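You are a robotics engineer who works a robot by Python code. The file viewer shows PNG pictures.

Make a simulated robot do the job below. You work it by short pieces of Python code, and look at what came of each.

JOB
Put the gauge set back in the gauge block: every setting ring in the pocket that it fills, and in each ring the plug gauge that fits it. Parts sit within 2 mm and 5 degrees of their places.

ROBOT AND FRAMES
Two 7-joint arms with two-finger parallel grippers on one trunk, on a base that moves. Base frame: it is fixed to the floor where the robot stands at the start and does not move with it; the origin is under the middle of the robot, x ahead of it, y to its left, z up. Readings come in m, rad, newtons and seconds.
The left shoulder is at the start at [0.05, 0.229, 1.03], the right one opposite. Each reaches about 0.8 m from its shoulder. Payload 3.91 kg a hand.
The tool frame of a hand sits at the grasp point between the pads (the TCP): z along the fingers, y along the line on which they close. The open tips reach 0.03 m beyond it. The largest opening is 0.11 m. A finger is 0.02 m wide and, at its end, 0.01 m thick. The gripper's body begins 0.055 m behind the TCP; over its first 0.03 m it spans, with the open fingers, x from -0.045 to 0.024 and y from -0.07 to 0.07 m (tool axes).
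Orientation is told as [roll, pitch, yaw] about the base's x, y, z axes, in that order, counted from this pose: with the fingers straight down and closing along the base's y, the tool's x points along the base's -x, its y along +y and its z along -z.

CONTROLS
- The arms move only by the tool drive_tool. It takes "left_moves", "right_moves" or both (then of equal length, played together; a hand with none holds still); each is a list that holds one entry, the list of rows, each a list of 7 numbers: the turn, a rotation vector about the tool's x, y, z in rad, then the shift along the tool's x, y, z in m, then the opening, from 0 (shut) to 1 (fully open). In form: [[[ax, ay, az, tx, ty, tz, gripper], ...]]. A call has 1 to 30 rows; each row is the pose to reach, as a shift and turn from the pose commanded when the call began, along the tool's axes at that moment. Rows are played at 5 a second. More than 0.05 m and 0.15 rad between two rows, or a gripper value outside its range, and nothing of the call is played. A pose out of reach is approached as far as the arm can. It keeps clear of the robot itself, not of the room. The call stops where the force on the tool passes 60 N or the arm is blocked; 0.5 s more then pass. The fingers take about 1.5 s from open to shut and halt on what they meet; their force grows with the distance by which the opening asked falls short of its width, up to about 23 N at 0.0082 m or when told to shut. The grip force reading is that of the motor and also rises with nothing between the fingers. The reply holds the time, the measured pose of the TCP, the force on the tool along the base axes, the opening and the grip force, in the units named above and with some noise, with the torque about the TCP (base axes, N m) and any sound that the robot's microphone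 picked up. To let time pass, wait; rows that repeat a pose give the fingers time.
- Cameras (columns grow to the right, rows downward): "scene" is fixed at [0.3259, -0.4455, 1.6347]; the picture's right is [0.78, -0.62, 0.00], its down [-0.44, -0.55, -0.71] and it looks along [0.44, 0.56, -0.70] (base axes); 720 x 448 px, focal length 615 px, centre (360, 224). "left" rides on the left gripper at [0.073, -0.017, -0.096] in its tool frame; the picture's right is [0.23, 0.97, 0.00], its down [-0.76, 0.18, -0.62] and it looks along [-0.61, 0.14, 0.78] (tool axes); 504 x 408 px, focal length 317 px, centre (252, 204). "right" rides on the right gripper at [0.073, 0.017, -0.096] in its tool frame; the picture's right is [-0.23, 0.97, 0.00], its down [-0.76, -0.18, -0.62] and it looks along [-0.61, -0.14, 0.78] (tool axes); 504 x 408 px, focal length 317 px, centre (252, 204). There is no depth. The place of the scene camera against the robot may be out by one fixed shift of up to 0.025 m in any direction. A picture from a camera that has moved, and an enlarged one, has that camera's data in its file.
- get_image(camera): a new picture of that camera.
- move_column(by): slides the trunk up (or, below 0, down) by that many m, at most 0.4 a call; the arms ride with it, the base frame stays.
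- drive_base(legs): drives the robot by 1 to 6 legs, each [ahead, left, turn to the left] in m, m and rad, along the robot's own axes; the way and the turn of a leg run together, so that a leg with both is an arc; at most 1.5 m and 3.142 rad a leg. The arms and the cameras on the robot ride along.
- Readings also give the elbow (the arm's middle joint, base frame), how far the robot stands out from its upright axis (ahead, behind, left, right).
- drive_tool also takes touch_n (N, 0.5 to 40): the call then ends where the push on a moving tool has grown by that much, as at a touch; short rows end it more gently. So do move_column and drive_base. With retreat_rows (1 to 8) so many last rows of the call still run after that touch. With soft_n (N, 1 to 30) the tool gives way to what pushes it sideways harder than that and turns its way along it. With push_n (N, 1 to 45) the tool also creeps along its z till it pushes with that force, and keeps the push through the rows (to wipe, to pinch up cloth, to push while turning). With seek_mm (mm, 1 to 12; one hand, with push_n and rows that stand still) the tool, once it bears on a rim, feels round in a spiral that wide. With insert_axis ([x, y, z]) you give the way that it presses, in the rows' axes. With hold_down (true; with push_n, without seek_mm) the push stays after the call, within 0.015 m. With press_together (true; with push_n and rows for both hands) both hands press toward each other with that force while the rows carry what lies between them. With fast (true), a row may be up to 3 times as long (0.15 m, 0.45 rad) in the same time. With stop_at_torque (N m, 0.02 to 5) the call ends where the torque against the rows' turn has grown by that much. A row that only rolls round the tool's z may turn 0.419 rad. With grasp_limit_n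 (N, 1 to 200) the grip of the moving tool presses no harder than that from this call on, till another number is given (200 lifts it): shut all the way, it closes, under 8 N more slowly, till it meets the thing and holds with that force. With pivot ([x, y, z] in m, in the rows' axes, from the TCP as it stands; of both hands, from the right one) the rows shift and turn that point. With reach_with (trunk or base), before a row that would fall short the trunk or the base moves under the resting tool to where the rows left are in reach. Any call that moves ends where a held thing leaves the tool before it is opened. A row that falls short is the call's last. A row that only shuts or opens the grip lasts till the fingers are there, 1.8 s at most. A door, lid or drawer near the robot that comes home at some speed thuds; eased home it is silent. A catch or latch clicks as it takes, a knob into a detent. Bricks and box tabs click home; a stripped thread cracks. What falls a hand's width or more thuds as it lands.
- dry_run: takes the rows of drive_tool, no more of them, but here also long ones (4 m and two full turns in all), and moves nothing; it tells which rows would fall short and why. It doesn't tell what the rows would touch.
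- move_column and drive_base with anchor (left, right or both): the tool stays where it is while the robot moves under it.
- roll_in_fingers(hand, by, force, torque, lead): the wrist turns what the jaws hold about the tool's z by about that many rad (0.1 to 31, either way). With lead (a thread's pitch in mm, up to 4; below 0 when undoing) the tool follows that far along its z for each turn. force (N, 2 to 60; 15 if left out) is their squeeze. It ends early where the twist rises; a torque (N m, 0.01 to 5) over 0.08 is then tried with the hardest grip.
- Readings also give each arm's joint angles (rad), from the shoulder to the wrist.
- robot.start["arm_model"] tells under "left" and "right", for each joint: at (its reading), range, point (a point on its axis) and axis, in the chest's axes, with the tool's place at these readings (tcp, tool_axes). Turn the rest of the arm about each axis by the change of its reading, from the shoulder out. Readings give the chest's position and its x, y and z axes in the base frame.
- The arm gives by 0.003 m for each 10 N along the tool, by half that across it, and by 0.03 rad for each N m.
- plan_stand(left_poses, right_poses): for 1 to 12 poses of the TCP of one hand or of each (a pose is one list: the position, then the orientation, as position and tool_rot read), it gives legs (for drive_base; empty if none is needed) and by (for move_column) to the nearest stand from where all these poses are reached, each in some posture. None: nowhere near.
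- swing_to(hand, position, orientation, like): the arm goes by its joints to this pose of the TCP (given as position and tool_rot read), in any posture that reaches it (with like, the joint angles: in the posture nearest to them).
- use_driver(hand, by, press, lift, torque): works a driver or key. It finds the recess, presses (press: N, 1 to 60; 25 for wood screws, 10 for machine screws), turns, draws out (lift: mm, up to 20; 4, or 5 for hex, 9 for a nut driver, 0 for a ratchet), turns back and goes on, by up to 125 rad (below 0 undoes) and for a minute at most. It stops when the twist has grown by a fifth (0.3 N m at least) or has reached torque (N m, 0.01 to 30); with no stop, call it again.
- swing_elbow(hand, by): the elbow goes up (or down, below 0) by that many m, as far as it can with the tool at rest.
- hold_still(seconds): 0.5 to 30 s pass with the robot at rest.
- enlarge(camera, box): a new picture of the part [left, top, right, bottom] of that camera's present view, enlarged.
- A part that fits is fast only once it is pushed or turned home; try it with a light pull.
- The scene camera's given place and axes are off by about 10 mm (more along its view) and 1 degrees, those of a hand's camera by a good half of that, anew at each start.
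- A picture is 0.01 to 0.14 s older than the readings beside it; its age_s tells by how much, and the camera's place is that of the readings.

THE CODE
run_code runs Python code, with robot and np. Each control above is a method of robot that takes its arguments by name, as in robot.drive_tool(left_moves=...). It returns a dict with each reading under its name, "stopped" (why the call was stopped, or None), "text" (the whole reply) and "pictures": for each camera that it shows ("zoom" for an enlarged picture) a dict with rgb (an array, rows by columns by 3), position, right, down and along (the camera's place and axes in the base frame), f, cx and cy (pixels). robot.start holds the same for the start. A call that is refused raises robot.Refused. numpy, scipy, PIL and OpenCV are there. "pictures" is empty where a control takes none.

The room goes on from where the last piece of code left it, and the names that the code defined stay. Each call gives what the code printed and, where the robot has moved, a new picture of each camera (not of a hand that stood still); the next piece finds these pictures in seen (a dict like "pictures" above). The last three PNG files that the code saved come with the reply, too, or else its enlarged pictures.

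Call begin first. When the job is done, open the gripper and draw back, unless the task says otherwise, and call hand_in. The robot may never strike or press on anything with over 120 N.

Request:
begin()

```text
The code runs in /workdir/runs/start0.
time: 0.0
left_position: [0.4576, 0.1575, 1.2088]
left_tool_rot: [0.0, 0.001, 0.0]
left_contact_force: [0.2, -0.9, 0.0]
left_moment: [0.0, 0.02, 0.0]
left_width: 0.1101
left_finger_force: 0.1
left_joint angles: [2.47, 0.34, -1.913, 1.007, -0.841, 2.011, -2.457]
left_elbow: [0.2387, 0.3153, 1.2601]
right_position: [0.361, -0.2074, 1.1224]
right_tool_rot: [-0.001, 0.001, 0.0]
right_contact_force: [0.4, -0.4, 0.2]
right_moment: [-0.01, 0.0, 0.01]
right_width: 0.11
right_finger_force: 0.0
right_joint angles: [2.25, 0.806, -1.492, 1.752, -0.958, 2.011, -2.035]
right_elbow: [0.2261, -0.4386, 1.1732]
trunk travel left (down, up): [-0.25, 0.253]
robot x, y, heading: [0.0007, 0.0006, 0.002]
stands out: [0.505, 0.295, 0.386, 0.503]
chest position: [0.0002, 0.0003, 1.03]
chest axes: [[1.0, 0.0, 0.0], [0.0, 1.0, 0.0], [0.0, 0.0, 1.0]]
at 0 s; pictures: scene, right, left
```

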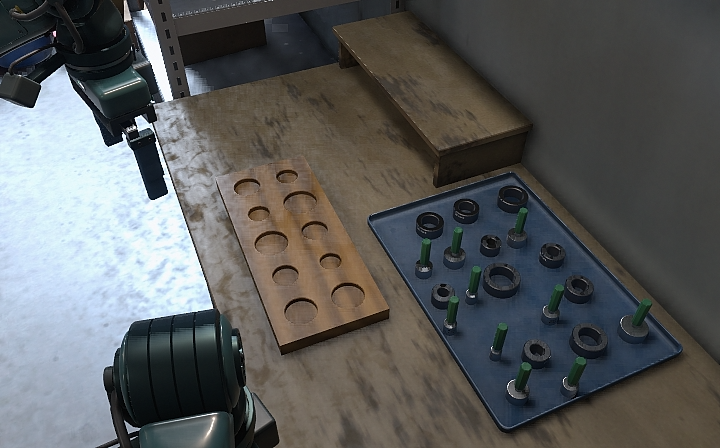

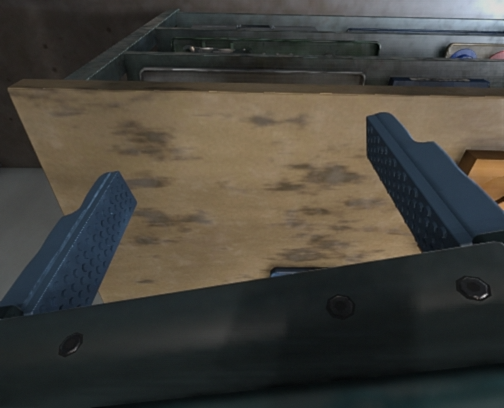

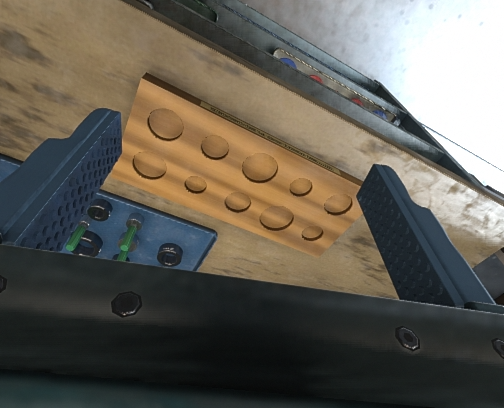

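```python
import time
print(robot.start.keys())
for k,v in robot.start.items():
    if k not in ('pictures','text'): print(k, v)
for c,p in robot.start['pictures'].items():
    print(c, {k:(v if k!='rgb' else v.shape) for k,v in p.items()})
r=robot.enlarge(camera='scene', box=[360,160,700,440])
print(r['text'])
r1=robot.enlarge(camera='scene', box=[190,140,410,370])
print({k:(v if k!='rgb' else v.shape) for k,v in r['pictures']['zoom'].items()})
```

```text
dict_keys(['stopped', 'text', 'time', 'left_position', 'left_tool_rot', 'left_contact_force', 'left_moment', 'left_width', 'left_finger_force', 'left_joint angles', 'left_elbow', 'right_position', 'right_tool_rot', 'right_contact_force', 'right_moment', 'right_width', 'right_finger_force', 'right_joint angles', 'right_elbow', 'trunk travel left (down, up)', 'robot x, y, heading', 'stands out', 'chest position', 'chest axes', 'pictures', 'arm_model'])
stopped None
time 0.0
left_position [0.4576, 0.1575, 1.2088]
left_tool_rot [0.0, 0.001, 0.0]
left_contact_force [0.2, -0.9, 0.0]
left_moment [0.0, 0.02, 0.0]
left_width 0.1101
left_finger_force 0.1
left_joint angles [2.47, 0.34, -1.913, 1.007, -0.841, 2.011, -2.457]
left_elbow [0.2387, 0.3153, 1.2601]
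right_position [0.361, -0.2074, 1.1224]
right_tool_rot [-0.001, 0.001, 0.0]
right_contact_force [0.4, -0.4, 0.2]
right_moment [-0.01, 0.0, 0.01]
right_width 0.11
right_finger_force 0.0
right_joint angles [2.25, 0.806, -1.492, 1.752, -0.958, 2.011, -2.035]
right_elbow [0.2261, -0.4386, 1.1732]
trunk travel left (down, up) [-0.25, 0.253]
robot x, y, heading [0.0007, 0.0006, 0.002]
stands out [0.505, 0.295, 0.386, 0.503]
chest position [0.0002, 0.0003, 1.03]
chest axes [[1.0, 0.0, 0.0], [0.0, 1.0, 0.0], [0.0, 0.0, 1.0]]
arm_model {'left': {'at': [2.46929, 0.34016, -1.91375, 1.00653, -0.84055, 2.00992, -2.45795], 'range': [[-1.15192, 2.96706], [-0.40143, 2.56563], [-2.56563, 2.56563], [0.03491, 2.51327], [-2.86234, 2.86234], [-2.00713, 2.00713], [-3.00197, 3.00197]], 'point': [[0.05, 0.1646, 0.0], [0.05, 0.229, 0.0], [0.1046, 0.26, 0.0686], [0.2412, 0.3147, 0.2294], [0.3135, 0.2749, 0.2823], [0.4567, 0.1583, 0.369], [0.4567, 0.1583, 0.314]], 'axis': [[0.0, -1.0, 0.0], [-0.7824, 0.0, 0.6227], [-0.5871, -0.3337, -0.7376], [0.667, 0.317, -0.6743], [-0.7016, 0.5717, -0.4253], [0.6317, 0.7752, 0.0], [-0.0001, 0.0001, 1.0]], 'slides': [False, False, False, False, False, False, False], 'tcp': [0.4567, 0.1583, 0.179], 'tool_axes': [[-1.0, 0.0001, -0.0001], [0.0001, 1.0, -0.0001], [0.0001, -0.0001, -1.0]]}, 'right': {'at': [2.25008, 0.80669, -1.49243, 1.75318, -0.95801, 2.00992, -2.03453], 'range': [[-1.15192, 2.96706], [-0.40143, 2.56563], [-2.56563, 2.56563], [0.03491, 2.51327], [-2.86234, 2.86234], [-2.00713, 2.00713], [-3.00197, 3.00197]], 'point': [[0.05, -0.1646, 0.0], [0.05, -0.229, 0.0], [0.1001, -0.2961, 0.0404], [0.2271, -0.439, 0.145], [0.2784, -0.373, 0.1963], [0.361, -0.2079, 0.2831], [0.361, -0.2079, 0.2281]], 'axis': [[0.0, -1.0, 0.0], [0.6282, 0.0, -0.7781], [0.5384,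 -0.7219, 0.4347], [-0.6702, -0.0541, 0.7402], [0.4048, 0.8093, 0.4257], [-0.8944, 0.4473, 0.0], [0.0002, 0.0005, -1.0]], 'slides': [False, False, False, False, False, False, False], 'tcp': [0.361, -0.2078, 0.0931], 'tool_axes': [[-1.0, 0.0, -0.0002], [0.0, 1.0, 0.0005], [0.0002, 0.0005, -1.0]]}}
scene {'position': array([ 0.3259, -0.4455,  1.6347]), 'right': array([ 0.7848, -0.6197,  0.    ]), 'down': array([-0.4351, -0.551 , -0.7121]), 'along': array([ 0.4413,  0.5589, -0.7021]), 'f': 615.4, 'cx': 360.0, 'cy': 224.0, 'age_s': 0.118, 'rgb': (448, 720, 3)}
right {'position': array([ 0.2898, -0.1907,  1.2182]), 'right': array([0.2277, 0.9738, 0.0021]), 'down': array([ 0.7618, -0.1795,  0.6225]), 'along': array([ 0.6065, -0.1401, -0.7826]), 'f': 317.0, 'cx': 252.0, 'cy': 204.0, 'age_s': 0.121, 'rgb': (408, 504, 3)}
left {'position': array([0.3838, 0.143 , 1.3044]), 'right': array([-2.260e-01,  9.742e-01, -8.000e-04]), 'down': array([0.7617, 0.1773, 0.6232]), 'along': array([ 0.6071,  0.1403, -0.7821]), 'f': 317.0, 'cx': 252.0, 'cy': 204.0, 'age_s': 0.096, 'rgb': (408, 504, 3)}
1.60 times; it has an f, cx and cy of its own
{'position': array([ 0.3259, -0.4455,  1.6347]), 'right': array([ 0.7848, -0.6197,  0.    ]), 'down': array([-0.4351, -0.551 , -0.7121]), 'along': array([ 0.4413,  0.5589, -0.7021]), 'f': 984.7, 'cx': 144.0, 'cy': 102.4, 'age_s': 0.118, 'rgb': (448, 720, 3)}
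at 0 s; pictures: 002_zoom.png, 003_zoom.png
```

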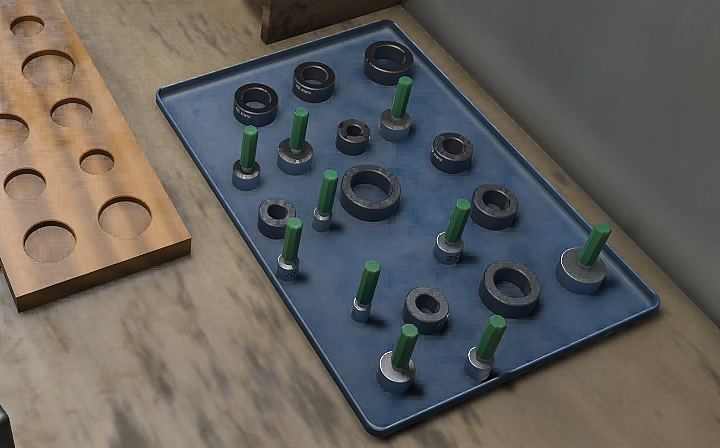

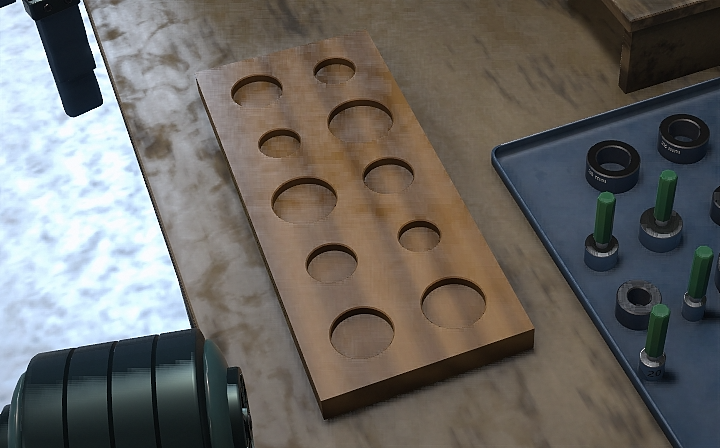

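```python
import cv2, pickle
from PIL import Image, ImageDraw
from scipy.spatial.transform import Rotation as Rot
np.set_printoptions(precision=4, suppress=True, linewidth=160)
def ray(p,u,v):
    d=np.array(p['along'])+np.array(p['right'])*(u-p['cx'])/p['f']+np.array(p['down'])*(v-p['cy'])/p['f']
    return np.array(p['position']), d/np.linalg.norm(d)
def onz(p,u,v,z):
    o,d=ray(p,u,v); return o+d*(z-o[2])/d[2]
def proj(p,X):
    X=np.asarray(X,float)-np.array(p['position'])
    z=X@np.array(p['along'])
    return np.stack([p['cx']+p['f']*(X@np.array(p['right']))/z, p['cy']+p['f']*(X@np.array(p['down']))/z],-1)
def tri(rays):
    A=np.zeros((3,3));b=np.zeros(3)
    for o,d in rays:
        M=np.eye(3)-np.outer(d,d);A+=M;b+=M@o
    X=np.linalg.solve(A,b)
    return X,[float(np.linalg.norm(np.cross(X-o,d))) for o,d in rays]
S=robot.start['pictures']['scene'];L=robot.start['pictures']['left']
for a,b in [((247,187),(338,204)),((287,176),(312,233)),((301,311),(166,124)),((347,295),(149,164)),((271,242),(260,167)),((430,221),(170,254))]:
    print(tri([ray(S,*a),ray(L,*b)]))
```

```text
(array([0.6981, 0.3744, 0.8636]), [0.005808453442001496, 0.005808453442001261])
(array([0.7754, 0.3534, 0.8644]), [0.005515565398469786, 0.0055155653984699])
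(array([0.6093, 0.0656, 0.8719]), [0.005627780743414166, 0.0056277807434141035])
(array([0.6826, 0.0442, 0.8746]), [0.005811339922856807, 0.005811339922856841])
(array([0.6514, 0.218 , 0.8711]), [0.006873349458889805, 0.006873349458889787])
(array([0.9048, 0.0907, 0.8621]), [0.0086728321913161, 0.008672832191315953])
at 0 s; pictures: none, as the robot has not moved
```

```python
for n,uv in dict(tray1=(368,217),tray2=(513,172),tray3=(683,350),tray4=(505,431)).items(): print(n,onz(S,*uv,0.86))
for n,uv in dict(b1=(217,176),b2=(303,155),b3=(389,308),b4=(281,346)).items(): print(n,onz(S,*uv,0.87))
for n,uv in dict(t1=(152,103),t2=(215,305),wall1=(530,180),wall2=(720,350),shelf=(437,187),shelf2=(522,162)).items(): print(n,onz(S,*uv,0.845))
for uv in [(430,221),(466,207),(513,196),(491,243),(552,252),(501,277),(443,294),(579,286),(589,338),(537,350)]: print('ring',onz(S,*uv,0.865))
for uv in [(424,268),(455,256),(517,237),(471,295),(450,326),(551,313),(634,326),(496,353),(517,391),(570,386)]: print('plug',onz(S,*uv,0.865))
R_=robot.start['pictures']['right']
for uv in [(8,88),(500,95),(60,235)]: print(onz(R_,*uv,0.845))
```

```text
tray1 [0.8354 0.1764 0.86  ]
tray2 [1.1383 0.0993 0.86  ]
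tray3 [ 1.0241 -0.3351  0.86  ]
tray4 [ 0.7207 -0.2583  0.86  ]
b1 [0.6723 0.4367 0.87  ]
b2 [0.8388 0.3878 0.87  ]
b3 [ 0.7267 -0.0107  0.87  ]
b4 [0.5565 0.0344 0.87  ]
t1 [0.6934 0.7862 0.845 ]
t2 [0.5235 0.182  0.845 ]
wall1 [1.1617 0.0725 0.845 ]
wall2 [ 1.0815 -0.3677  0.845 ]
shelf [1.0034 0.1708 0.845 ]
shelf2 [1.1925 0.1199 0.845 ]
ring [0.9128 0.0956 0.865 ]
ring [0.9897 0.0817 0.865 ]
ring [1.0801 0.0486 0.865 ]
ring [ 0.9583 -0.0097  0.865 ]
ring [ 1.0242 -0.0887  0.865 ]
ring [ 0.9143 -0.073   0.865 ]
ring [ 0.815  -0.0399  0.865 ]
ring [ 0.999  -0.1642  0.865 ]
ring [ 0.9283 -0.2367  0.865 ]
ring [ 0.8505 -0.2024  0.865 ]
plug [0.8286 0.0196 0.865 ]
plug [0.8881 0.0071 0.865 ]
plug [ 1.0046 -0.0278  0.865 ]
plug [ 0.8487 -0.0691  0.865 ]
plug [ 0.7801 -0.0917  0.865 ]
plug [ 0.9205 -0.1712  0.865 ]
plug [ 1.0003 -0.2656  0.865 ]
plug [ 0.7992 -0.1684  0.865 ]
plug [ 0.7759 -0.2295  0.865 ]
plug [ 0.8404 -0.2704  0.865 ]
[ 0.346  -0.4946  0.845 ]
[0.4858 0.0656 0.845 ]
[ 0.5701 -0.5765  0.845 ]
at 0 s; pictures: none, as the robot has not moved
```

```python
R0=np.diag([-1.,1,-1])
def rpy2R(r): return Rot.from_euler('xyz',r).as_matrix()@R0
def R2rpy(R): return Rot.from_matrix(R@R0.T).as_euler('xyz')
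for i in range(4):
    r=robot.hold_still(seconds=0.5)
    g=robot.get_image(camera='left')
    print(r['left_position'],r['left_tool_rot'],r['left_joint angles'],r['robot x, y, heading'],r['chest position'],g['pictures']['left']['position'],g['pictures']['left']['along'])
print(g.keys()); print(g['text'])
print(r['text'])
th=np.radians(-15)
def Rt(yaw,tilt):  # camera on far side; fingers lean forward by tilt
    return Rot.from_euler('z',yaw).as_matrix()@Rot.from_euler('y',-tilt).as_matrix()@Rot.from_euler('z',np.pi).as_matrix()@R0
pts=[[1.08,0.049,0.89],[1.0,-0.266,0.91],[0.776,-0.23,0.91],[0.70,0.374,0.9],[0.61,0.066,0.9]]
for tilt in (0,20,35,45):
    R=Rt(th,np.radians(tilt))
    poses=[list(p)+list(R2rpy(R)) for p in pts]
    for h in ('left','right'):
        try:
            r=robot.plan_stand(**{h+'_poses':poses}); print(tilt,h,r['text'])
        except Exception as e: print(tilt,h,e)
```

```text
[0.4576, 0.1575, 1.2088] [0.0, 0.001, 0.0] [2.47, 0.34, -1.913, 1.007, -0.841, 2.011, -2.457] [0.0007, 0.0006, 0.002] [0.0002, 0.0003, 1.03] [0.3838 0.143  1.3044] [ 0.6072  0.1402 -0.7821]
[0.4576, 0.1575, 1.2088] [0.0, 0.001, 0.0] [2.47, 0.34, -1.913, 1.007, -0.841, 2.011, -2.457] [0.0007, 0.0006, 0.002] [0.0002, 0.0003, 1.03] [0.3838 0.143  1.3044] [ 0.6071  0.1403 -0.7821]
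[0.4576, 0.1575, 1.2088] [0.0, 0.001, 0.0] [2.47, 0.34, -1.913, 1.007, -0.841, 2.011, -2.457] [0.0007, 0.0006, 0.002] [0.0002, 0.0003, 1.03] [0.3838 0.143  1.3044] [ 0.6071  0.1403 -0.7821]
[0.4576, 0.1575, 1.2088] [0.0, 0.001, 0.0] [2.47, 0.34, -1.913, 1.007, -0.841, 2.011, -2.457] [0.0007, 0.0006, 0.002] [0.0002, 0.0003, 1.03] [0.3838 0.143  1.3044] [ 0.6071  0.1403 -0.7821]
dict_keys(['stopped', 'text', 'taken', 'pictures'])
taken
time: 2.0
left_position: [0.4576, 0.1575, 1.2088]
left_tool_rot: [0.0, 0.001, 0.0]
left_contact_force: [0.0, 0.0, 0.4]
left_mean force: [0.23, -0.29, -0.23]
left_moment: [0.03, 0.01, 0.02]
left_width: 0.1101
left_finger_force: 0.0
left_joint angles: [2.47, 0.34, -1.913, 1.007, -0.841, 2.011, -2.457]
left_elbow: [0.2387, 0.3153, 1.2601]
right_position: [0.361, -0.2074, 1.1224]
right_tool_rot: [-0.001, 0.001, 0.0]
right_contact_force: [-0.2, 0.7, 1.2]
right_mean force: [0.2, -0.11, -0.13]
right_moment: [0.0, -0.03, 0.01]
right_width: 0.11
right_finger_force: 0.1
right_joint angles: [2.25, 0.806, -1.492, 1.752, -0.958, 2.011, -2.035]
right_elbow: [0.2261, -0.4386, 1.1732]
trunk travel left (down, up): [-0.25, 0.253]
robot x, y, heading: [0.0007, 0.0006, 0.002]
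stands out: [0.505, 0.295, 0.386, 0.503]
chest position: [0.0002, 0.0003, 1.03]
chest axes: [[1.0, 0.0, 0.0], [0.0, 1.0, 0.0], [0.0, 0.0, 1.0]]
0 left legs: None
by: None
0 right legs: None
by: None
20 left legs: None
by: None
20 right legs: None
by: None
35 left legs: None
by: None
35 right legs: None
by: None
45 left legs: None
by: None
45 right legs: None
by: None
at 2 s; pictures: scene
```

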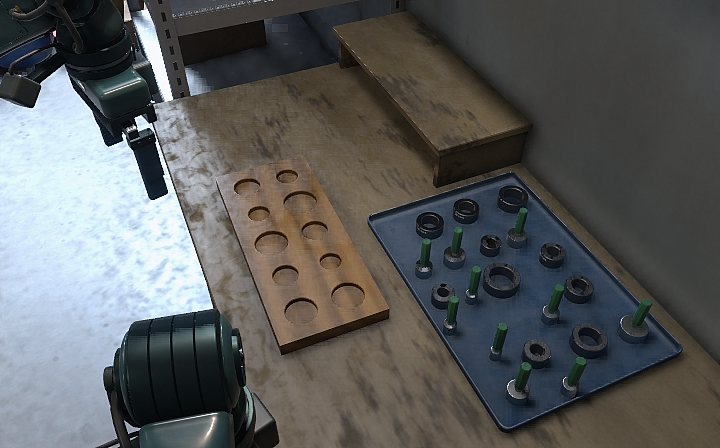

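```python
for p in pts:
  for tilt in (0,25,45):
    R=Rt(th,np.radians(tilt))
    poses=[list(p)+list(R2rpy(R))]
    out=[]
    for h in ('left','right'):
        r=robot.plan_stand(**{h+'_poses':poses}); out.append((h,r['legs'],r['by']))
    print(p,tilt,out)
```

```text
[1.08, 0.049, 0.89] 0 [('left', None, None), ('right', None, None)]
[1.08, 0.049, 0.89] 25 [('left', [[0.225, 0.3, 0.0], [0.0, 0.0, -1.571]], 0.0), ('right', [[0.225, 0.3, 0.0], [0.0, 0.0, 1.047]], 0.0)]
[1.08, 0.049, 0.89] 45 [('left', [[0.225, 0.3, 0.0], [0.0, 0.0, -1.571]], 0.0), ('right', [[0.225, 0.3, 0.0], [0.0, 0.0, 1.047]], 0.0)]
[1.0, -0.266, 0.91] 0 [('left', [[0.525, -0.825, 0.0], [0.0, 0.0, -0.262]], 0.0), ('right', [[0.525, -0.825, 0.0], [0.0, 0.0, 1.571]], 0.0)]
[1.0, -0.266, 0.91] 25 [('left', [[0.525, -0.825, 0.0]], 0.0), ('right', [[0.15, 0.0, 0.0], [0.0, 0.0, 1.047]], 0.0)]
[1.0, -0.266, 0.91] 45 [('left', [[0.525, -0.825, 0.0]], 0.0), ('right', [[0.15, 0.0, 0.0], [0.0, 0.0, 1.047]], 0.0)]
[0.776, -0.23, 0.91] 0 [('left', [[0.075, -0.225, 0.0], [0.0, 0.0, -1.047]], 0.0), ('right', [[0.15, 0.0, 0.0], [0.0, 0.0, 0.524]], 0.0)]
[0.776, -0.23, 0.91] 25 [('left', [[0.075, -0.225, 0.0], [0.0, 0.0, -0.524]], 0.0), ('right', [[0.15, 0.0, 0.0], [0.0, 0.0, 0.262]], 0.0)]
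[0.776, -0.23, 0.91] 45 [('left', [[0.075, -0.15, 0.0], [0.0, 0.0, -0.524]], 0.0), ('right', [[0.15, 0.0, 0.0]], 0.0)]
[0.7, 0.374, 0.9] 0 [('left', [[0.15, 0.0, 0.0], [0.0, 0.0, -0.262]], 0.0), ('right', [[0.225, 0.375, 0.0]], 0.0)]
[0.7, 0.374, 0.9] 25 [('left', [[0.15, 0.0, 0.0]], 0.0), ('right', [[0.225, 0.3, 0.0]], 0.0)]
[0.7, 0.374, 0.9] 45 [('left', [[0.075, 0.0, 0.0]], 0.0), ('right', [[0.225, 0.3, 0.0]], 0.0)]
[0.61, 0.066, 0.9] 0 [('left', [[0.15, 0.0, 0.0]], 0.0), ('right', [[0.15, 0.075, 0.0]], 0.0)]
[0.61, 0.066, 0.9] 25 [('left', [[0.0, -0.075, 0.0]], 0.0), ('right', [[0.075, 0.075, 0.0]], 0.0)]
[0.61, 0.066, 0.9] 45 [('left', [], 0.0), ('right', [[0.075, 0.0, 0.0]], 0.0)]
at 2 s; pictures: scene
```

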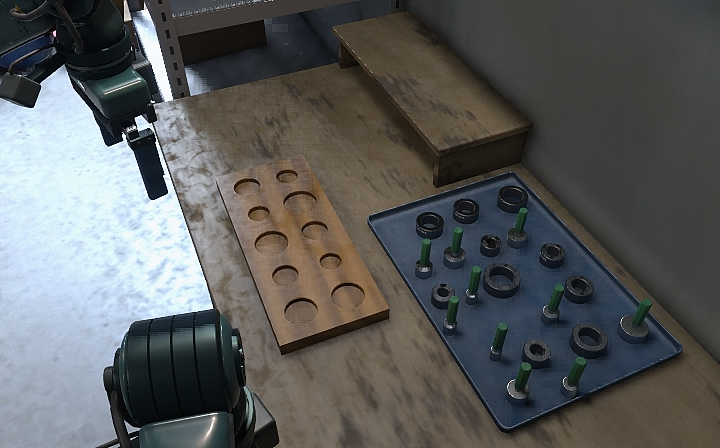

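```python
ST={}
def upd(r):
    for k,v in r.items():
        if k not in('pictures',): ST[k]=v
    return r
upd(robot.hold_still(seconds=0.5))
def pose(h): return np.array(ST[h+'_position']), rpy2R(ST[h+'_tool_rot'])
GR={'left':1.0,'right':1.0}
def brief(h,r=None):
    r=r or ST
    print(h,'t',r.get('time'),'p',r[h+'_position'],'rpy',r[h+'_tool_rot'],'F',r[h+'_contact_force'],'w',r[h+'_width'],'gf',r[h+'_finger_force'],'q',r[h+'_joint angles'],'stop:',r.get('stopped'))
def mkrows(h,way,g=None,step=0.03,astep=0.12,ease=True):
    # way: list of (pos,R); returns absolute poses
    p0,Ra=pose(h); out=[]
    for (p1,Rb) in way:
        p1=np.array(p1,float); Rb=Ra if Rb is None else Rb
        rv=Rot.from_matrix(Ra.T@Rb).as_rotvec()
        n=int(max(1,np.ceil(np.linalg.norm(p1-p0)/step-1e-6),np.ceil(np.linalg.norm(rv)/astep-1e-6)))
        for i in range(1,n+1):
            s=i/n; out.append((p0+(p1-p0)*s, Ra@Rot.from_rotvec(rv*s).as_matrix()))
        p0,Ra=p1,Rb
    return out
def rel(h,poses,g,base=None):
    p0,Ra=base if base is not None else pose(h)
    return [list(map(float,Rot.from_matrix(Ra.T@R).as_rotvec()))+list(map(float,Ra.T@(p-p0)))+[float(g)] for p,R in poses]
def go(h,way,g=None,step=0.03,astep=0.12,hold=0,**kw):
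    if g is not None: GR[h]=g
    poses=mkrows(h,way,step=step,astep=astep); poses+= [poses[-1]]*hold
    base=pose(h)
    for i in range(0,len(poses),20):
        ch=poses[i:i+20]
        r=upd(robot.drive_tool(**{h+'_moves':[rel(h,ch,GR[h],base)]},**kw))
        base=ch[-1]
        if r['stopped']:
            print('STOPPED',r['stopped']); break
    return r
def dry(h,way,step=0.05,astep=0.15):
    p0,R0_=pose(h)
    poses=[(np.array(p,float),R if R is not None else R0_) for p,R in way]
    return robot.dry_run(**{h+'_moves':[rel(h,poses,GR[h])]})
def Rz(a): return Rot.from_euler('z',a).as_matrix()
p,R=pose('right')
way=[(p,Rz(-np.pi/2)@R0),(p,Rz(-np.pi+0.0001)@R0)]
print(dry('right',way)['text'])
r=go('right',way); brief('right'); print(r['text'])
```

```text
every row is in reach
right t 8.8 p [0.3611, -0.2075, 1.1226] rpy [-0.003, 0.002, 3.143] F [0.3, -0.3, -0.7] w 0.11 gf 0.1 q [2.702, 0.733, -2.098, 1.754, -0.752, 1.749, 0.873] stop: None
time: 8.8
left_position: [0.4576, 0.1575, 1.2088]
left_tool_rot: [0.0, 0.001, 0.0]
left_contact_force: [0.4, 0.6, -0.2]
left_moment: [-0.01, 0.02, 0.0]
left_width: 0.1101
left_finger_force: 0.0
left_joint angles: [2.47, 0.34, -1.913, 1.005, -0.841, 2.011, -2.457]
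left_elbow: [0.2387, 0.3153, 1.2601]
right_position: [0.3611, -0.2075, 1.1226]
right_tool_rot: [-0.003, 0.002, 3.143]
right_contact_force: [0.3, -0.3, -0.7]
right_moment: [0.01, -0.02, 0.02]
right_width: 0.11
right_finger_force: 0.1
right_joint angles: [2.702, 0.733, -2.098, 1.754, -0.752, 1.749, 0.873]
right_elbow: [0.1627, -0.4238, 1.2438]
right joints allow a turn about the tool's z of: [2.269, -4.014]
trunk travel left (down, up): [-0.25, 0.253]
robot x, y, heading: [0.0007, 0.0006, 0.002]
stands out: [0.505, 0.295, 0.386, 0.496]
chest position: [0.0002, 0.0003, 1.0299]
chest axes: [[1.0, 0.0, 0.0], [0.0, 1.0, 0.0001], [0.0, -0.0001, 1.0]]
at 9 s; pictures: scene, right
```

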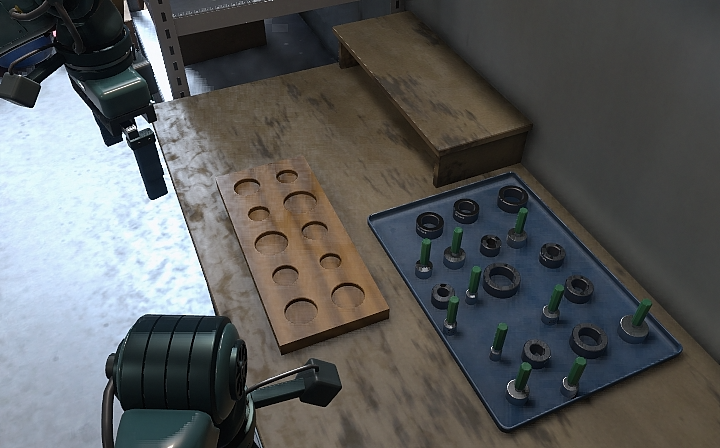

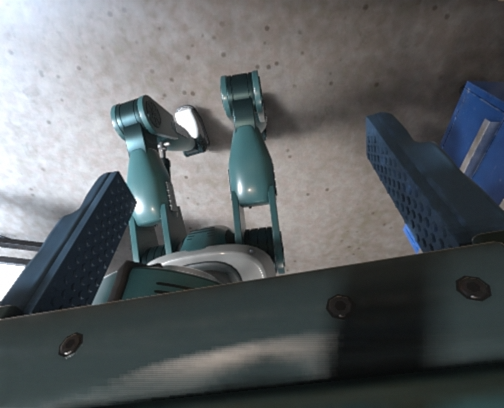

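```python
P=seen['right']
for z in (0.3,0.4,0.5): print(z,onz(P,240,72,z),onz(P,130,98,z))
print('foot',onz(P,185,106,0.03),onz(P,198,152,0.03), 'blue',onz(P,467,83,0.3),onz(P,405,225,0.3))
AM=robot.start['arm_model']
def fk(h,q,full=False):
    m=AM[h]; T=np.eye(4); pts=[];axs=[]
    for i in range(7):
        a=np.array(m['axis'][i]);a=a/np.linalg.norm(a);p=np.array(m['point'][i])
        pts.append(T[:3,:3]@p+T[:3,3]);axs.append(T[:3,:3]@a)
        Rr=Rot.from_rotvec(a*(q[i]-m['at'][i])).as_matrix()
        Ti=np.eye(4);Ti[:3,:3]=Rr;Ti[:3,3]=p-Rr@p
        T=T@Ti
    pos=T[:3,:3]@np.array(m['tcp'])+T[:3,3]; R=T[:3,:3]@np.array(m['tool_axes']).T
    return (pos,R,np.array(pts),np.array(axs)) if full else (pos,R)
p,R=fk('right',ST['right_joint angles']); print(p+ST['chest position'],R2rpy(R))
from scipy.optimize import least_squares
def ik(h,p,R,q0,w=0.002):
    rg=np.array(AM[h]['range']); q0=np.clip(q0,rg[:,0]+0.03,rg[:,1]-0.03)
    def f(q):
        a,B=fk(h,q); return np.r_[a-p,0.2*Rot.from_matrix(B@R.T).as_rotvec(),w*(q-q0)]
    s=least_squares(f,q0,bounds=(rg[:,0]+0.02,rg[:,1]-0.02))
    return s.x,np.linalg.norm(s.fun[:6])
for h in ('left','right'):
    a,B,pt,ax=fk(h,[0,0,0,0.035,0,0,0],True); print(h,a,pt,ax,B)
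```

```text
0.3 [ 0.1904 -0.1297  0.3   ] [0.1926 0.2022 0.3   ]
0.4 [ 0.217 -0.14   0.4  ] [0.2189 0.1557 0.4   ]
0.5 [ 0.2436 -0.1503  0.5   ] [0.2453 0.1093 0.5   ]
foot [0.045  0.1355 0.03  ] [-0.156   0.1527  0.03  ] blue [ 0.016  -0.7485  0.3   ] [-0.5082 -0.6125  0.3   ]
[ 0.3611 -0.2074  1.1233] [-0.0038  0.0019  3.1415]
left [ 0.0673  0.229  -0.8004] [[ 0.05    0.1646  0.    ]
 [ 0.05    0.229   0.    ]
 [ 0.05    0.229  -0.093 ]
 [ 0.07    0.229  -0.31  ]
 [ 0.0534  0.229  -0.4067]
 [ 0.0606  0.229  -0.6105]
 [ 0.0626  0.229  -0.6655]] [[ 0.     -1.      0.    ]
 [ 1.      0.      0.0001]
 [-0.     -0.      1.    ]
 [-0.     -1.     -0.0001]
 [-0.035  -0.0001  0.9994]
 [ 0.     -1.     -0.0001]
 [-0.035  -0.0001  0.9994]] [[-0.9994 -0.      0.035 ]
 [-0.      1.      0.0001]
 [-0.035   0.0001 -0.9994]]
right [ 0.067  -0.2289 -0.8004] [[ 0.05   -0.1646  0.    ]
 [ 0.05   -0.229   0.    ]
 [ 0.05   -0.229  -0.093 ]
 [ 0.0699 -0.229  -0.31  ]
 [ 0.0532 -0.229  -0.4066]
 [ 0.0604 -0.2289 -0.6105]
 [ 0.0623 -0.2289 -0.6655]] [[ 0.     -1.      0.    ]
 [-1.      0.      0.0001]
 [-0.0001  0.0001 -1.    ]
 [ 0.0001 -1.     -0.0001]
 [ 0.0348  0.0001 -0.9994]
 [-0.     -1.     -0.    ]
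 [ 0.0349 -0.     -0.9994]] [[-0.9994  0.      0.0349]
 [ 0.      1.     -0.    ]
 [-0.0349  0.     -0.9994]]
at 9 s; pictures: none, as the robot has not moved
```

```python
TH=np.radians(-15.2); U=np.array([np.cos(TH),np.sin(TH),0]);V=np.array([-np.sin(TH),np.cos(TH),0])
def uv(p): return np.array([p@U,p@V,p[2]])
def xy(u,v,z): return U*u+V*v+np.array([0,0,z])
print('post foot',uv(onz(R_,178,11,0.0)), 'edge',uv(onz(R_,8,88,0.845)),uv(onz(R_,500,95,0.845)))
print('left cam edge',uv(onz(L,140,5,0.845)),uv(onz(L,500,188,0.845)),'foot',uv(onz(L,375,80,0.0)))
# camera looks at the robot's right flank
way=[([0.15,-0.5,1.12],Rz(np.radians(130))@R0)]
print(dry('right',way)['text'])
way=[([0.28,-0.42,1.12],Rz(np.radians(160))@R0)]+way
r=go('right',way); brief('right'); print(ST['stands out'])
```

```text
post foot [ 0.4912 -0.3446  0.    ] edge [ 0.4636 -0.3865  0.845 ] [0.4516 0.1907 0.845 ]
left cam edge [0.4442 0.1409 0.845 ] [0.4141 0.7831 0.845 ] foot [0.4549 0.8631 0.    ]
right hand would fall short: row 1 (row 1: joint 1, 6 at its end (1 is at the shoulder); short by 0.223 m and 0.541 rad; another posture of the arm reaches the last pose; with reach_with the robot looks for a place from which the rows are in reach)
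right t 10.4 p [0.3073, -0.349, 1.1211] rpy [0.002, -0.001, 2.912] F [-0.1, -0.2, -0.5] w 0.11 gf 0.1 q [2.95, 1.127, -2.258, 1.843, -0.904, 2.018, 0.904] stop: None
[0.505, 0.295, 0.386, 0.573]
at 10 s; pictures: scene, right
```

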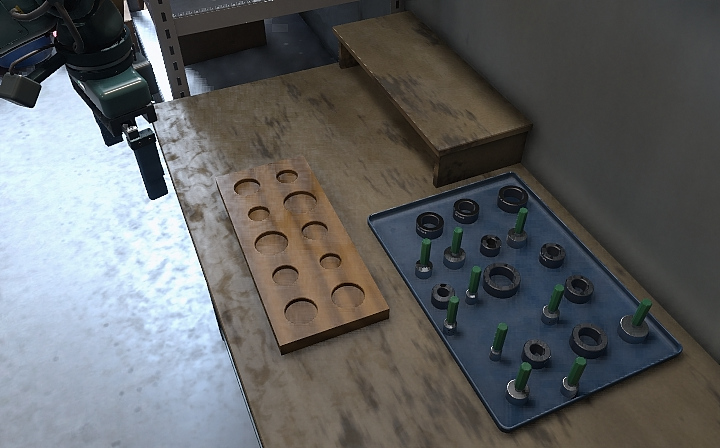

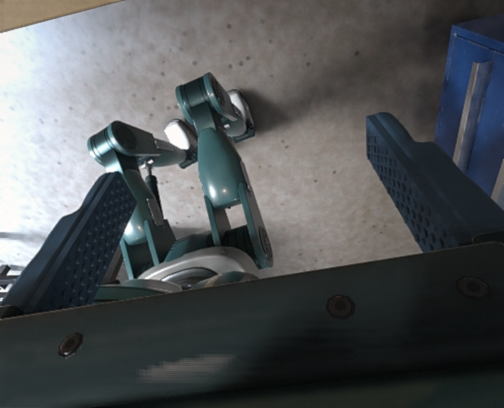

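```python
P2=seen['right']
for n,a,b in [('kneeR',(240,85),(196,90)),('kneeR out',(260,92),(219,93)),('kneeL',(128,116),(108,140)),('hip',(283,272),(272,266)),('hip2',(279,230),(259,218)),('footR',(268,110),(250,115)),('blue',(467,82),(452,27))]:
    print(n,tri([ray(P,*a),ray(P2,*b)]))
rings0=[onz(S,*x,0.865) for x in [(430,221),(466,207),(513,196),(491,243),(552,252),(501,277),(443,294),(579,286),(589,338),(537,350)]]
plugs0=[onz(S,*x,0.865) for x in [(424,268),(455,256),(517,237),(471,295),(450,326),(551,313),(634,326),(496,353),(517,391),(570,386)]]
pock0=[onz(S,*x,0.87) for x in [(247,187),(287,176),(300,201),(259,213),(314,230),(271,242),(330,261),(285,274),(347,295),(301,311)]]
print(np.array([uv(x) for x in rings0]));print(np.array([uv(x) for x in plugs0]));print(np.array([uv(x) for x in pock0]))
```

```text
kneeR (array([ 0.1916, -0.134 ,  0.4134]), [0.0012252426463658286, 0.0012252426463658051])
kneeR out (array([ 0.1547, -0.1773,  0.3916]), [1.9973526578448424e-05, 1.9973526578349955e-05])
kneeL (array([0.1658, 0.2028, 0.3557]), [0.004993107515722182, 0.00499310751572225])
hip (array([-0.1929, -0.1558,  0.7001]), [0.0009129044771530817, 0.000912904477152914])
hip2 (array([-0.0925, -0.1691,  0.6422]), [0.00932015647974484, 0.00932015647974486])
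footR (array([-0.0224, -0.1737,  0.1186]), [0.014426044430398762, 0.014426044430398724])
blue (array([-0.0619, -0.852 ,  0.1183]), [0.0014090383683022661, 0.001409038368302447])
[[0.8558 0.3315 0.865 ]
 [0.9336 0.3383 0.865 ]
 [1.0296 0.3301 0.865 ]
 [0.9273 0.2419 0.865 ]
 [1.0116 0.1829 0.865 ]
 [0.9015 0.1693 0.865 ]
 [0.797  0.1752 0.865 ]
 [1.0071 0.1035 0.865 ]
 [0.9579 0.015  0.865 ]
 [0.8738 0.0277 0.865 ]]
[[ 0.7945  0.2362  0.865 ]
 [ 0.8551  0.2397  0.865 ]
 [ 0.9767  0.2365  0.865 ]
 [ 0.8371  0.1559  0.865 ]
 [ 0.7769  0.116   0.865 ]
 [ 0.9332  0.0761  0.865 ]
 [ 1.035   0.0059  0.865 ]
 [ 0.8154  0.047   0.865 ]
 [ 0.8089 -0.018   0.865 ]
 [ 0.8819 -0.0406  0.865 ]]
[[0.5786 0.5439 0.87  ]
 [0.658  0.5449 0.87  ]
 [0.6576 0.4677 0.87  ]
 [0.5792 0.4664 0.87  ]
 [0.6555 0.3868 0.87  ]
 [0.5775 0.3885 0.87  ]
 [0.655  0.3078 0.87  ]
 [0.5771 0.31   0.87  ]
 [0.6537 0.2297 0.87  ]
 [0.5763 0.2284 0.87  ]]
at 10 s; pictures: none, as the robot has not moved
```

```python
def toChest(p,R,b,hd,zc):
    A=Rz(hd); return A.T@(np.array(p)-np.array([b[0],b[1],zc])),A.T@R
q0=np.array([1.6,0.9,-1.4,1.2,-0.9,1.5,0.5])
def test(bu,bv,hd,zc,items,tilts=(0,15,25)):
    b=xy(bu,bv,0); sh=b+Rz(hd)@np.array([0.05,-0.229,0])
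    for x in items:
        d=x-sh; yaw=np.arctan2(d[1],d[0]); s='%s d=%.3f '%(uv(x)[:2],np.hypot(*d[:2]))
        for t in tilts:
            p,R=toChest([x[0],x[1],0.89],Rt(yaw,np.radians(t)),b,hd,zc)
            q,e=ik('right',p,R,q0,w=0.0005)
            s+=' | t%d e%.3f %s'%(t,e,np.round(q,1) if e<0.002 else '')
        print(s)
test(0.18,0.05,np.radians(72),1.03,[rings0[i] for i in (0,2,4,6,7,8)]+[plugs0[i] for i in (6,8)]+[pock0[i] for i in (0,1,5,8,9)],tilts=(0,20))
```

```text
[0.8558 0.3315] d=0.507  | t0 e0.000 [ 1.5  1.7 -1.4  1.3 -1.6  1.7  0.7] | t20 e0.000 [ 1.5  1.8 -1.4  1.7 -1.8  1.4  0.9]
[1.0296 0.3301] d=0.664  | t0 e0.039  | t20 e0.000 [ 1.8  1.4 -1.6  0.5 -1.8  1.3  0.3]
[1.0116 0.1829] d=0.608  | t0 e0.000 [ 2.   1.5 -1.6  0.3 -1.9  1.7  0.1] | t20 e0.000 [ 1.3  1.9 -1.3  1.1 -1.7  1.3  0.6]
[0.797  0.1752] d=0.395  | t0 e0.000 [ 1.4  2.2 -1.4  1.9 -1.5  1.6  0.9] | t20 e0.000 [ 1.5  2.3 -1.4  2.1 -1.8  1.5  1.1]
[1.0071 0.1035] d=0.596  | t0 e0.000 [ 1.2  1.8 -1.2  0.5 -1.5  1.6  0.3] | t20 e0.000 [ 1.3  2.1 -1.4  1.2 -1.6  1.3  0.6]
[0.9579 0.015 ] d=0.552  | t0 e0.000 [ 1.2  2.2 -1.5  1.  -1.3  1.5  0.5] | t20 e0.000 [ 1.3  2.4 -1.5  1.4 -1.6  1.2  0.8]
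[1.035  0.0059] d=0.629  | t0 e0.014  | t20 e0.000 [ 1.2  2.1 -1.5  0.9 -1.5  1.2  0.5]
[ 0.8089 -0.018 ] d=0.412  | t0 e0.015  | t20 e0.039 
[0.5786 0.5439] d=0.485  | t0 e0.000 [ 1.7  1.  -1.6  1.4 -1.5  1.6  0.7] | t20 e0.000 [ 1.6  1.2 -1.5  1.8 -1.8  1.4  0.9]
[0.658  0.5449] d=0.519  | t0 e0.000 [ 1.7  1.  -1.6  1.2 -1.5  1.6  0.6] | t20 e0.000 [ 1.6  1.2 -1.5  1.6 -1.8  1.4  0.8]
[0.5775 0.3885] d=0.343  | t0 e0.000 [ 1.6  1.5 -1.4  2.1 -1.5  1.7  1.1] | t20 e0.000 [ 1.6  1.6 -1.4  2.3 -1.8  1.6  1.2]
[0.6537 0.2297] d=0.281  | t0 e0.000 [ 1.5  2.1 -1.3  2.3 -1.4  1.7  1.2] | t20 e0.010 
[0.5763 0.2284] d=0.216  | t0 e0.008  | t20 e0.055
at 10 s; pictures: none, as the robot has not moved
```

```python
way=[([0.42,-0.30,1.13],Rz(np.radians(165))@R0)]
print(dry('right',way)['text'])
r=go('right',way); brief('right')
r=upd(robot.drive_base(legs=[[0,0,float(np.radians(65))]])); print(r['text'])
```

```text
every row is in reach
right t 11.9 p [0.4194, -0.3006, 1.1308] rpy [-0.005, 0.0, 2.876] F [0.2, -0.6, 0.3] w 0.11 gf 0.0 q [2.587, 0.82, -2.105, 1.492, -0.941, 1.883, 0.857] stop: None
time: 15.2
left_position: [0.0467, 0.4813, 1.2091]
left_tool_rot: [0.001, 0.001, 1.142]
left_contact_force: [-0.2, -0.5, 0.2]
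left_moment: [-0.01, 0.0, 0.01]
left_width: 0.1101
left_finger_force: 0.1
left_joint angles: [2.47, 0.342, -1.915, 1.011, -0.841, 2.007, -2.456]
left_elbow: [-0.1846, 0.3493, 1.2586]
right_position: [0.4478, 0.2563, 1.1298]
right_tool_rot: [-0.007, 0.002, -2.27]
right_contact_force: [0.1, -0.3, 0.5]
right_moment: [0.0, 0.0, 0.03]
right_width: 0.11
right_finger_force: 0.1
right_joint angles: [2.588, 0.82, -2.105, 1.494, -0.941, 1.881, 0.859]
right_elbow: [0.4782, -0.0243, 1.2157]
trunk travel left (down, up): [-0.251, 0.252]
robot x, y, heading: [0.0014, -0.0017, 1.141]
stands out: [0.513, 0.295, 0.387, 0.516]
chest position: [0.0004, -0.0, 1.0304]
chest axes: [[0.4168, 0.909, 0.0], [-0.909, 0.4168, 0.0002], [0.0001, -0.0001, 1.0]]
at 15 s; pictures: scene, right, left
```

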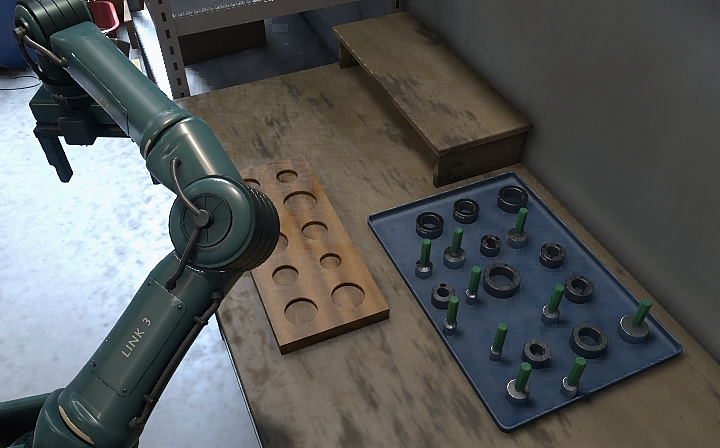

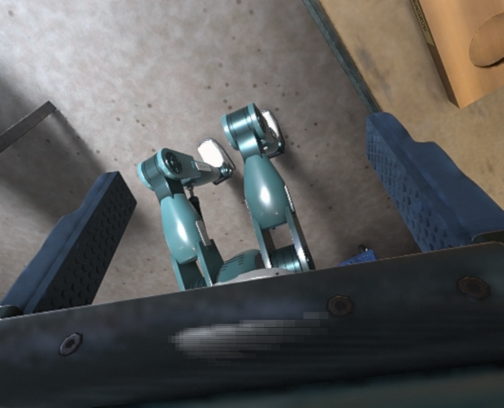

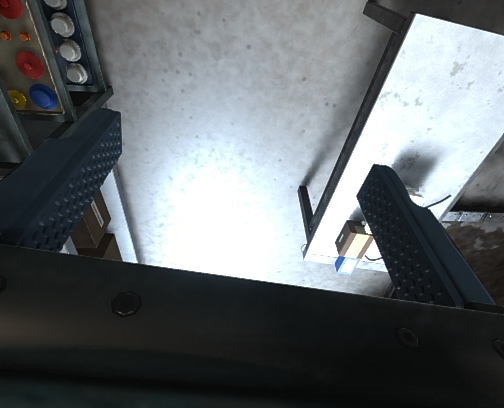

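```python
P=seen['right']
print(uv(onz(P,303,0,0.82)),uv(onz(P,370,112,0.82)),uv(onz(P,317,0,0.845)),uv(onz(P,381,110,0.845)))
def step_to(bu,bv,hd=None):
    x,y,h=ST['robot x, y, heading']
    d=Rz(h).T@(xy(bu,bv,0)-np.array([x,y,0]))
    legs=[[float(d[0]),float(d[1]),0.0]]
    if hd is not None: legs.append([0,0,float(hd-h)])
    r=upd(robot.drive_base(legs=legs))
    x,y,h=ST['robot x, y, heading']; print('base uv',uv(np.array([x,y,0])),np.degrees(h),r['stopped'])
    return r
r=step_to(0.165,0.01); print(r['text'])
```

```text
[0.428  0.3595 0.82  ] [0.4308 0.1983 0.82  ] [0.4382 0.3548 0.845 ] [0.4415 0.2063 0.845 ]
base uv [0.162 0.012 0.   ] 65.43178020394001 None
time: 17.4
left_position: [0.207, 0.4489, 1.2094]
left_tool_rot: [0.001, 0.001, 1.142]
left_contact_force: [-0.1, 0.4, -0.1]
left_moment: [-0.01, -0.03, 0.01]
left_width: 0.1101
left_finger_force: 0.2
left_joint angles: [2.47, 0.342, -1.915, 1.011, -0.841, 2.007, -2.456]
left_elbow: [-0.028, 0.3165, 1.2596]
right_position: [0.6075, 0.2249, 1.1293]
right_tool_rot: [-0.007, 0.002, -2.27]
right_contact_force: [-0.4, 0.6, 1.0]
right_moment: [0.0, -0.01, 0.02]
right_width: 0.11
right_finger_force: 0.1
right_joint angles: [2.588, 0.822, -2.105, 1.494, -0.941, 1.881, 0.859]
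right_elbow: [0.6359, -0.0578, 1.219]
trunk travel left (down, up): [-0.251, 0.252]
robot x, y, heading: [0.1595, -0.0309, 1.142]
stands out: [0.513, 0.295, 0.387, 0.516]
chest position: [0.1611, -0.0328, 1.031]
chest axes: [[0.4168, 0.909, 0.0], [-0.909, 0.4168, -0.0004], [-0.0003, 0.0001, 1.0]]
at 17 s; pictures: scene, right, left
```

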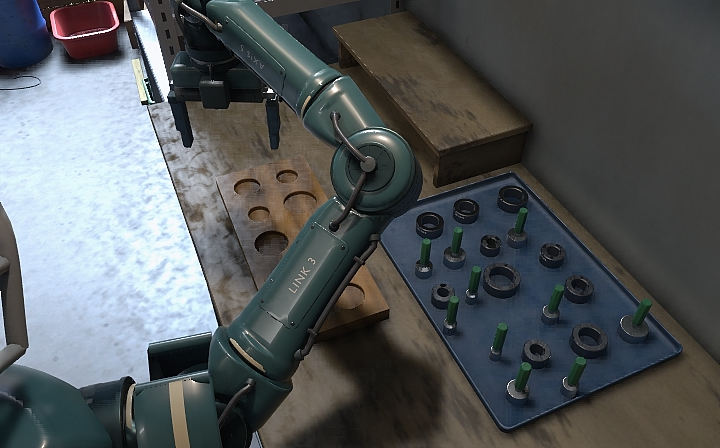

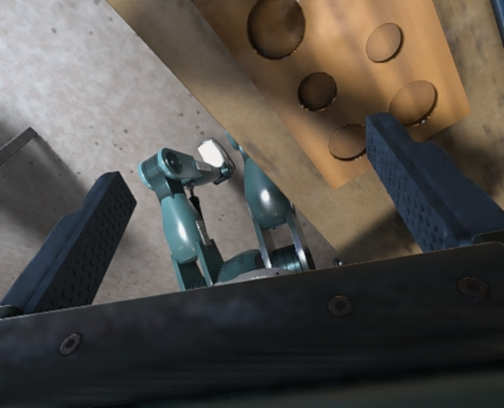

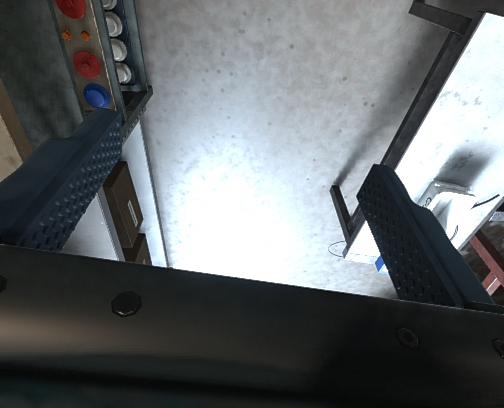

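```python
VIEWS={}
def shoulder():
    return np.array(ST['chest position'])+np.array(ST['chest axes']).T@np.array([0.05,-0.229,0])
def hires(cam='right',k=3,box=(0,0,504,272)):
    W,H=(504,408) if cam!='scene' else (720,448)
    tw,thh=W/k,H/k
    nx=int(np.ceil((box[2]-box[0])/tw-1e-6)); ny=int(np.ceil((box[3]-box[1])/thh-1e-6))
    img=np.zeros((ny*H,nx*W,3),np.uint8); first=None
    for j in range(ny):
        for i in range(nx):
            b=[box[0]+i*tw,box[1]+j*thh,box[0]+(i+1)*tw,box[1]+(j+1)*thh]
            z=robot.enlarge(camera=cam,box=[int(round(x)) for x in b])['pictures']['zoom']
            img[j*H:(j+1)*H,i*W:(i+1)*W]=z['rgb']
            if first is None: first=dict(z)
            else:
                if abs(z['cx']+i*W-first['cx'])>0.2 or abs(z['cy']+j*H-first['cy'])>0.2 or abs(z['f']-first['f'])>0.2: print('tile mismatch',i,j,z['cx'],z['cy'],z['f'],first['cx'],first['cy'])
    first['rgb']=img
    return first
def snap(tag,k=3,box=(0,0,504,272),save=True):
    upd(robot.hold_still(seconds=0.5))
    v=hires('right',k,box)
    v['tcp'],v['R']=pose('right'); v['q']=np.array(ST['right_joint angles']); v['chest']=np.array(ST['chest position']); v['chax']=np.array(ST['chest axes'])
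    VIEWS[tag]=v
    if save: Image.fromarray(v['rgb']).save(f'{tag}.png')
    return v
def safego(way,**kw):
    t=dry('right',way)['text']
    if 'every row is in reach' not in t:
        print('DRY:',t); return None
    return go('right',way,**kw)
d2r=np.radians
r=safego([(xy(0.62,0.44,1.03),Rt(d2r(45),d2r(20)))]); brief('right')
v=snap('b0'); print({k:x for k,x in v.items() if k!='rgb'})
```

```text
right t 19.1 p [0.7138, 0.261, 1.0319] rpy [-0.001, 0.347, -2.352] F [-0.7, -0.1, -0.1] w 0.11 gf 0.0 q [2.436, 1.031, -2.161, 1.635, -1.414, 1.501, 0.85] stop: None
{'position': array([0.7527, 0.2758, 1.1478]), 'right': array([ 0.5402, -0.8381, -0.0767]), 'down': array([-0.7805, -0.533 ,  0.3266]), 'along': array([-0.3146, -0.1165, -0.9421]), 'f': 951.1, 'cx': 756.0, 'cy': 612.0, 'age_s': 0.115, 'tcp': array([0.7136, 0.2608, 1.0321]), 'R': array([[ 0.6622,  0.7103,  0.2388],
       [ 0.6677, -0.7039,  0.2422],
       [ 0.3401, -0.0009, -0.9404]]), 'q': array([ 2.438,  1.031, -2.161,  1.637, -1.414,  1.501,  0.85 ]), 'chest': array([ 0.1612, -0.0333,  1.0296]), 'chax': array([[ 0.4169,  0.909 ,  0.    ],
       [-0.909 ,  0.4169,  0.    ],
       [ 0.    ,  0.    ,  1.    ]])}
at 20 s; pictures: scene, right, b0.png
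```

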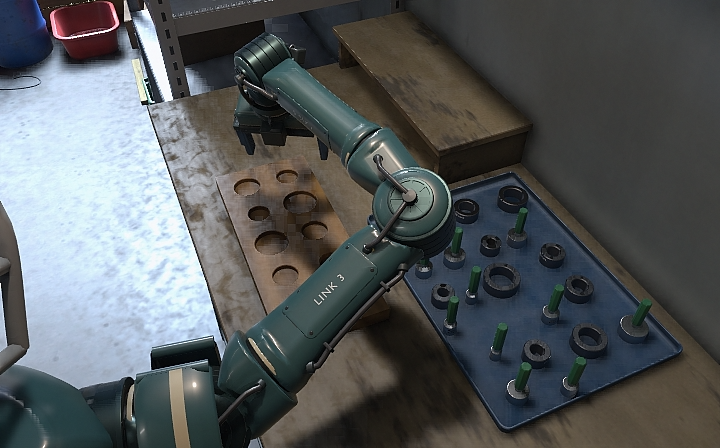

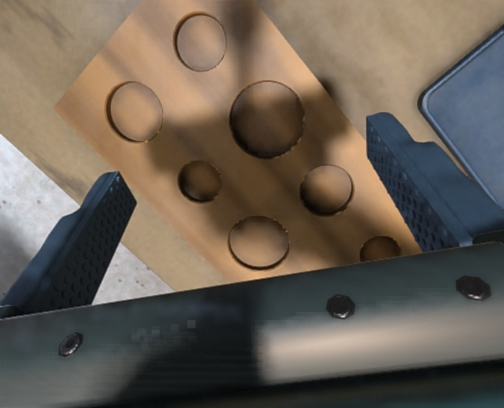

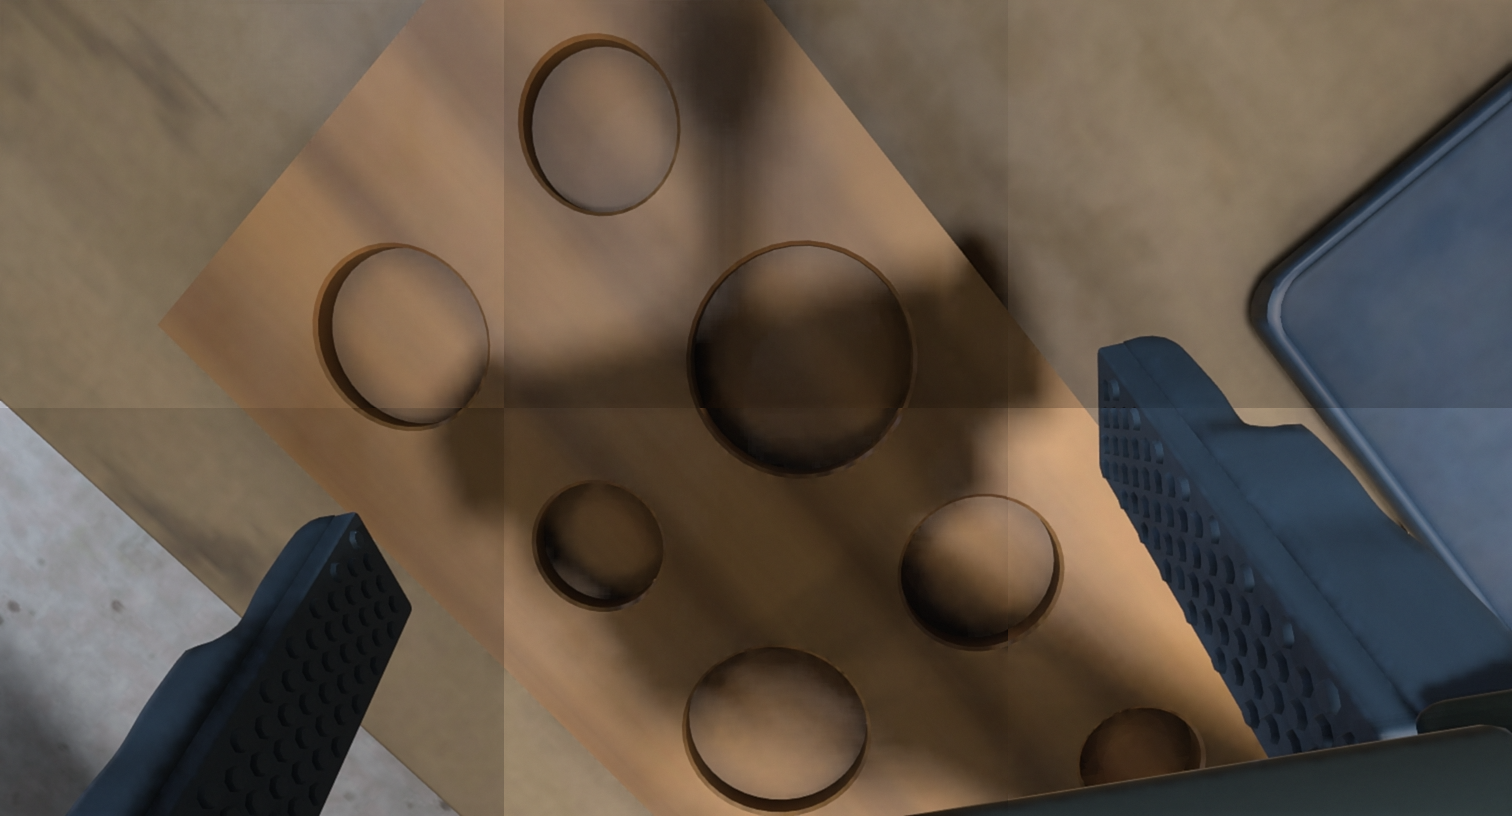

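```python
for tag,(u,v_,z),yaw,t in [('b1',(0.66,0.30,1.04),35,15),('t0',(0.88,0.27,1.05),15,22),('t1',(0.89,0.08,1.05),0,22)]:
    r=safego([(xy(u,v_,z),Rt(d2r(yaw),d2r(t)))]); brief('right')
    if r is None: continue
    v=snap(tag)
```

```text
right t 21.0 p [0.7142, 0.1151, 1.0397] rpy [0.002, 0.27, -2.529] F [0.7, -0.3, -0.4] w 0.11 gf 0.1 q [2.665, 1.431, -2.096, 1.916, -1.478, 1.904, 0.962] stop: None
right t 23.6 p [0.9203, 0.0313, 1.0484] rpy [0.001, 0.379, -2.882] F [-0.9, 0.4, 0.1] w 0.11 gf 0.1 q [2.55, 1.461, -1.993, 1.279, -1.88, 1.815, 0.564] stop: None
right t 26.2 p [0.8813, -0.1552, 1.0498] rpy [-0.004, 0.382, -3.141] F [-0.3, -0.6, 0.6] w 0.11 gf 0.1 q [1.791, 1.902, -1.031, 1.529, -1.967, 1.997, 0.548] stop: None
at 27 s; pictures: scene, right, b1.png, t0.png, t1.png
```

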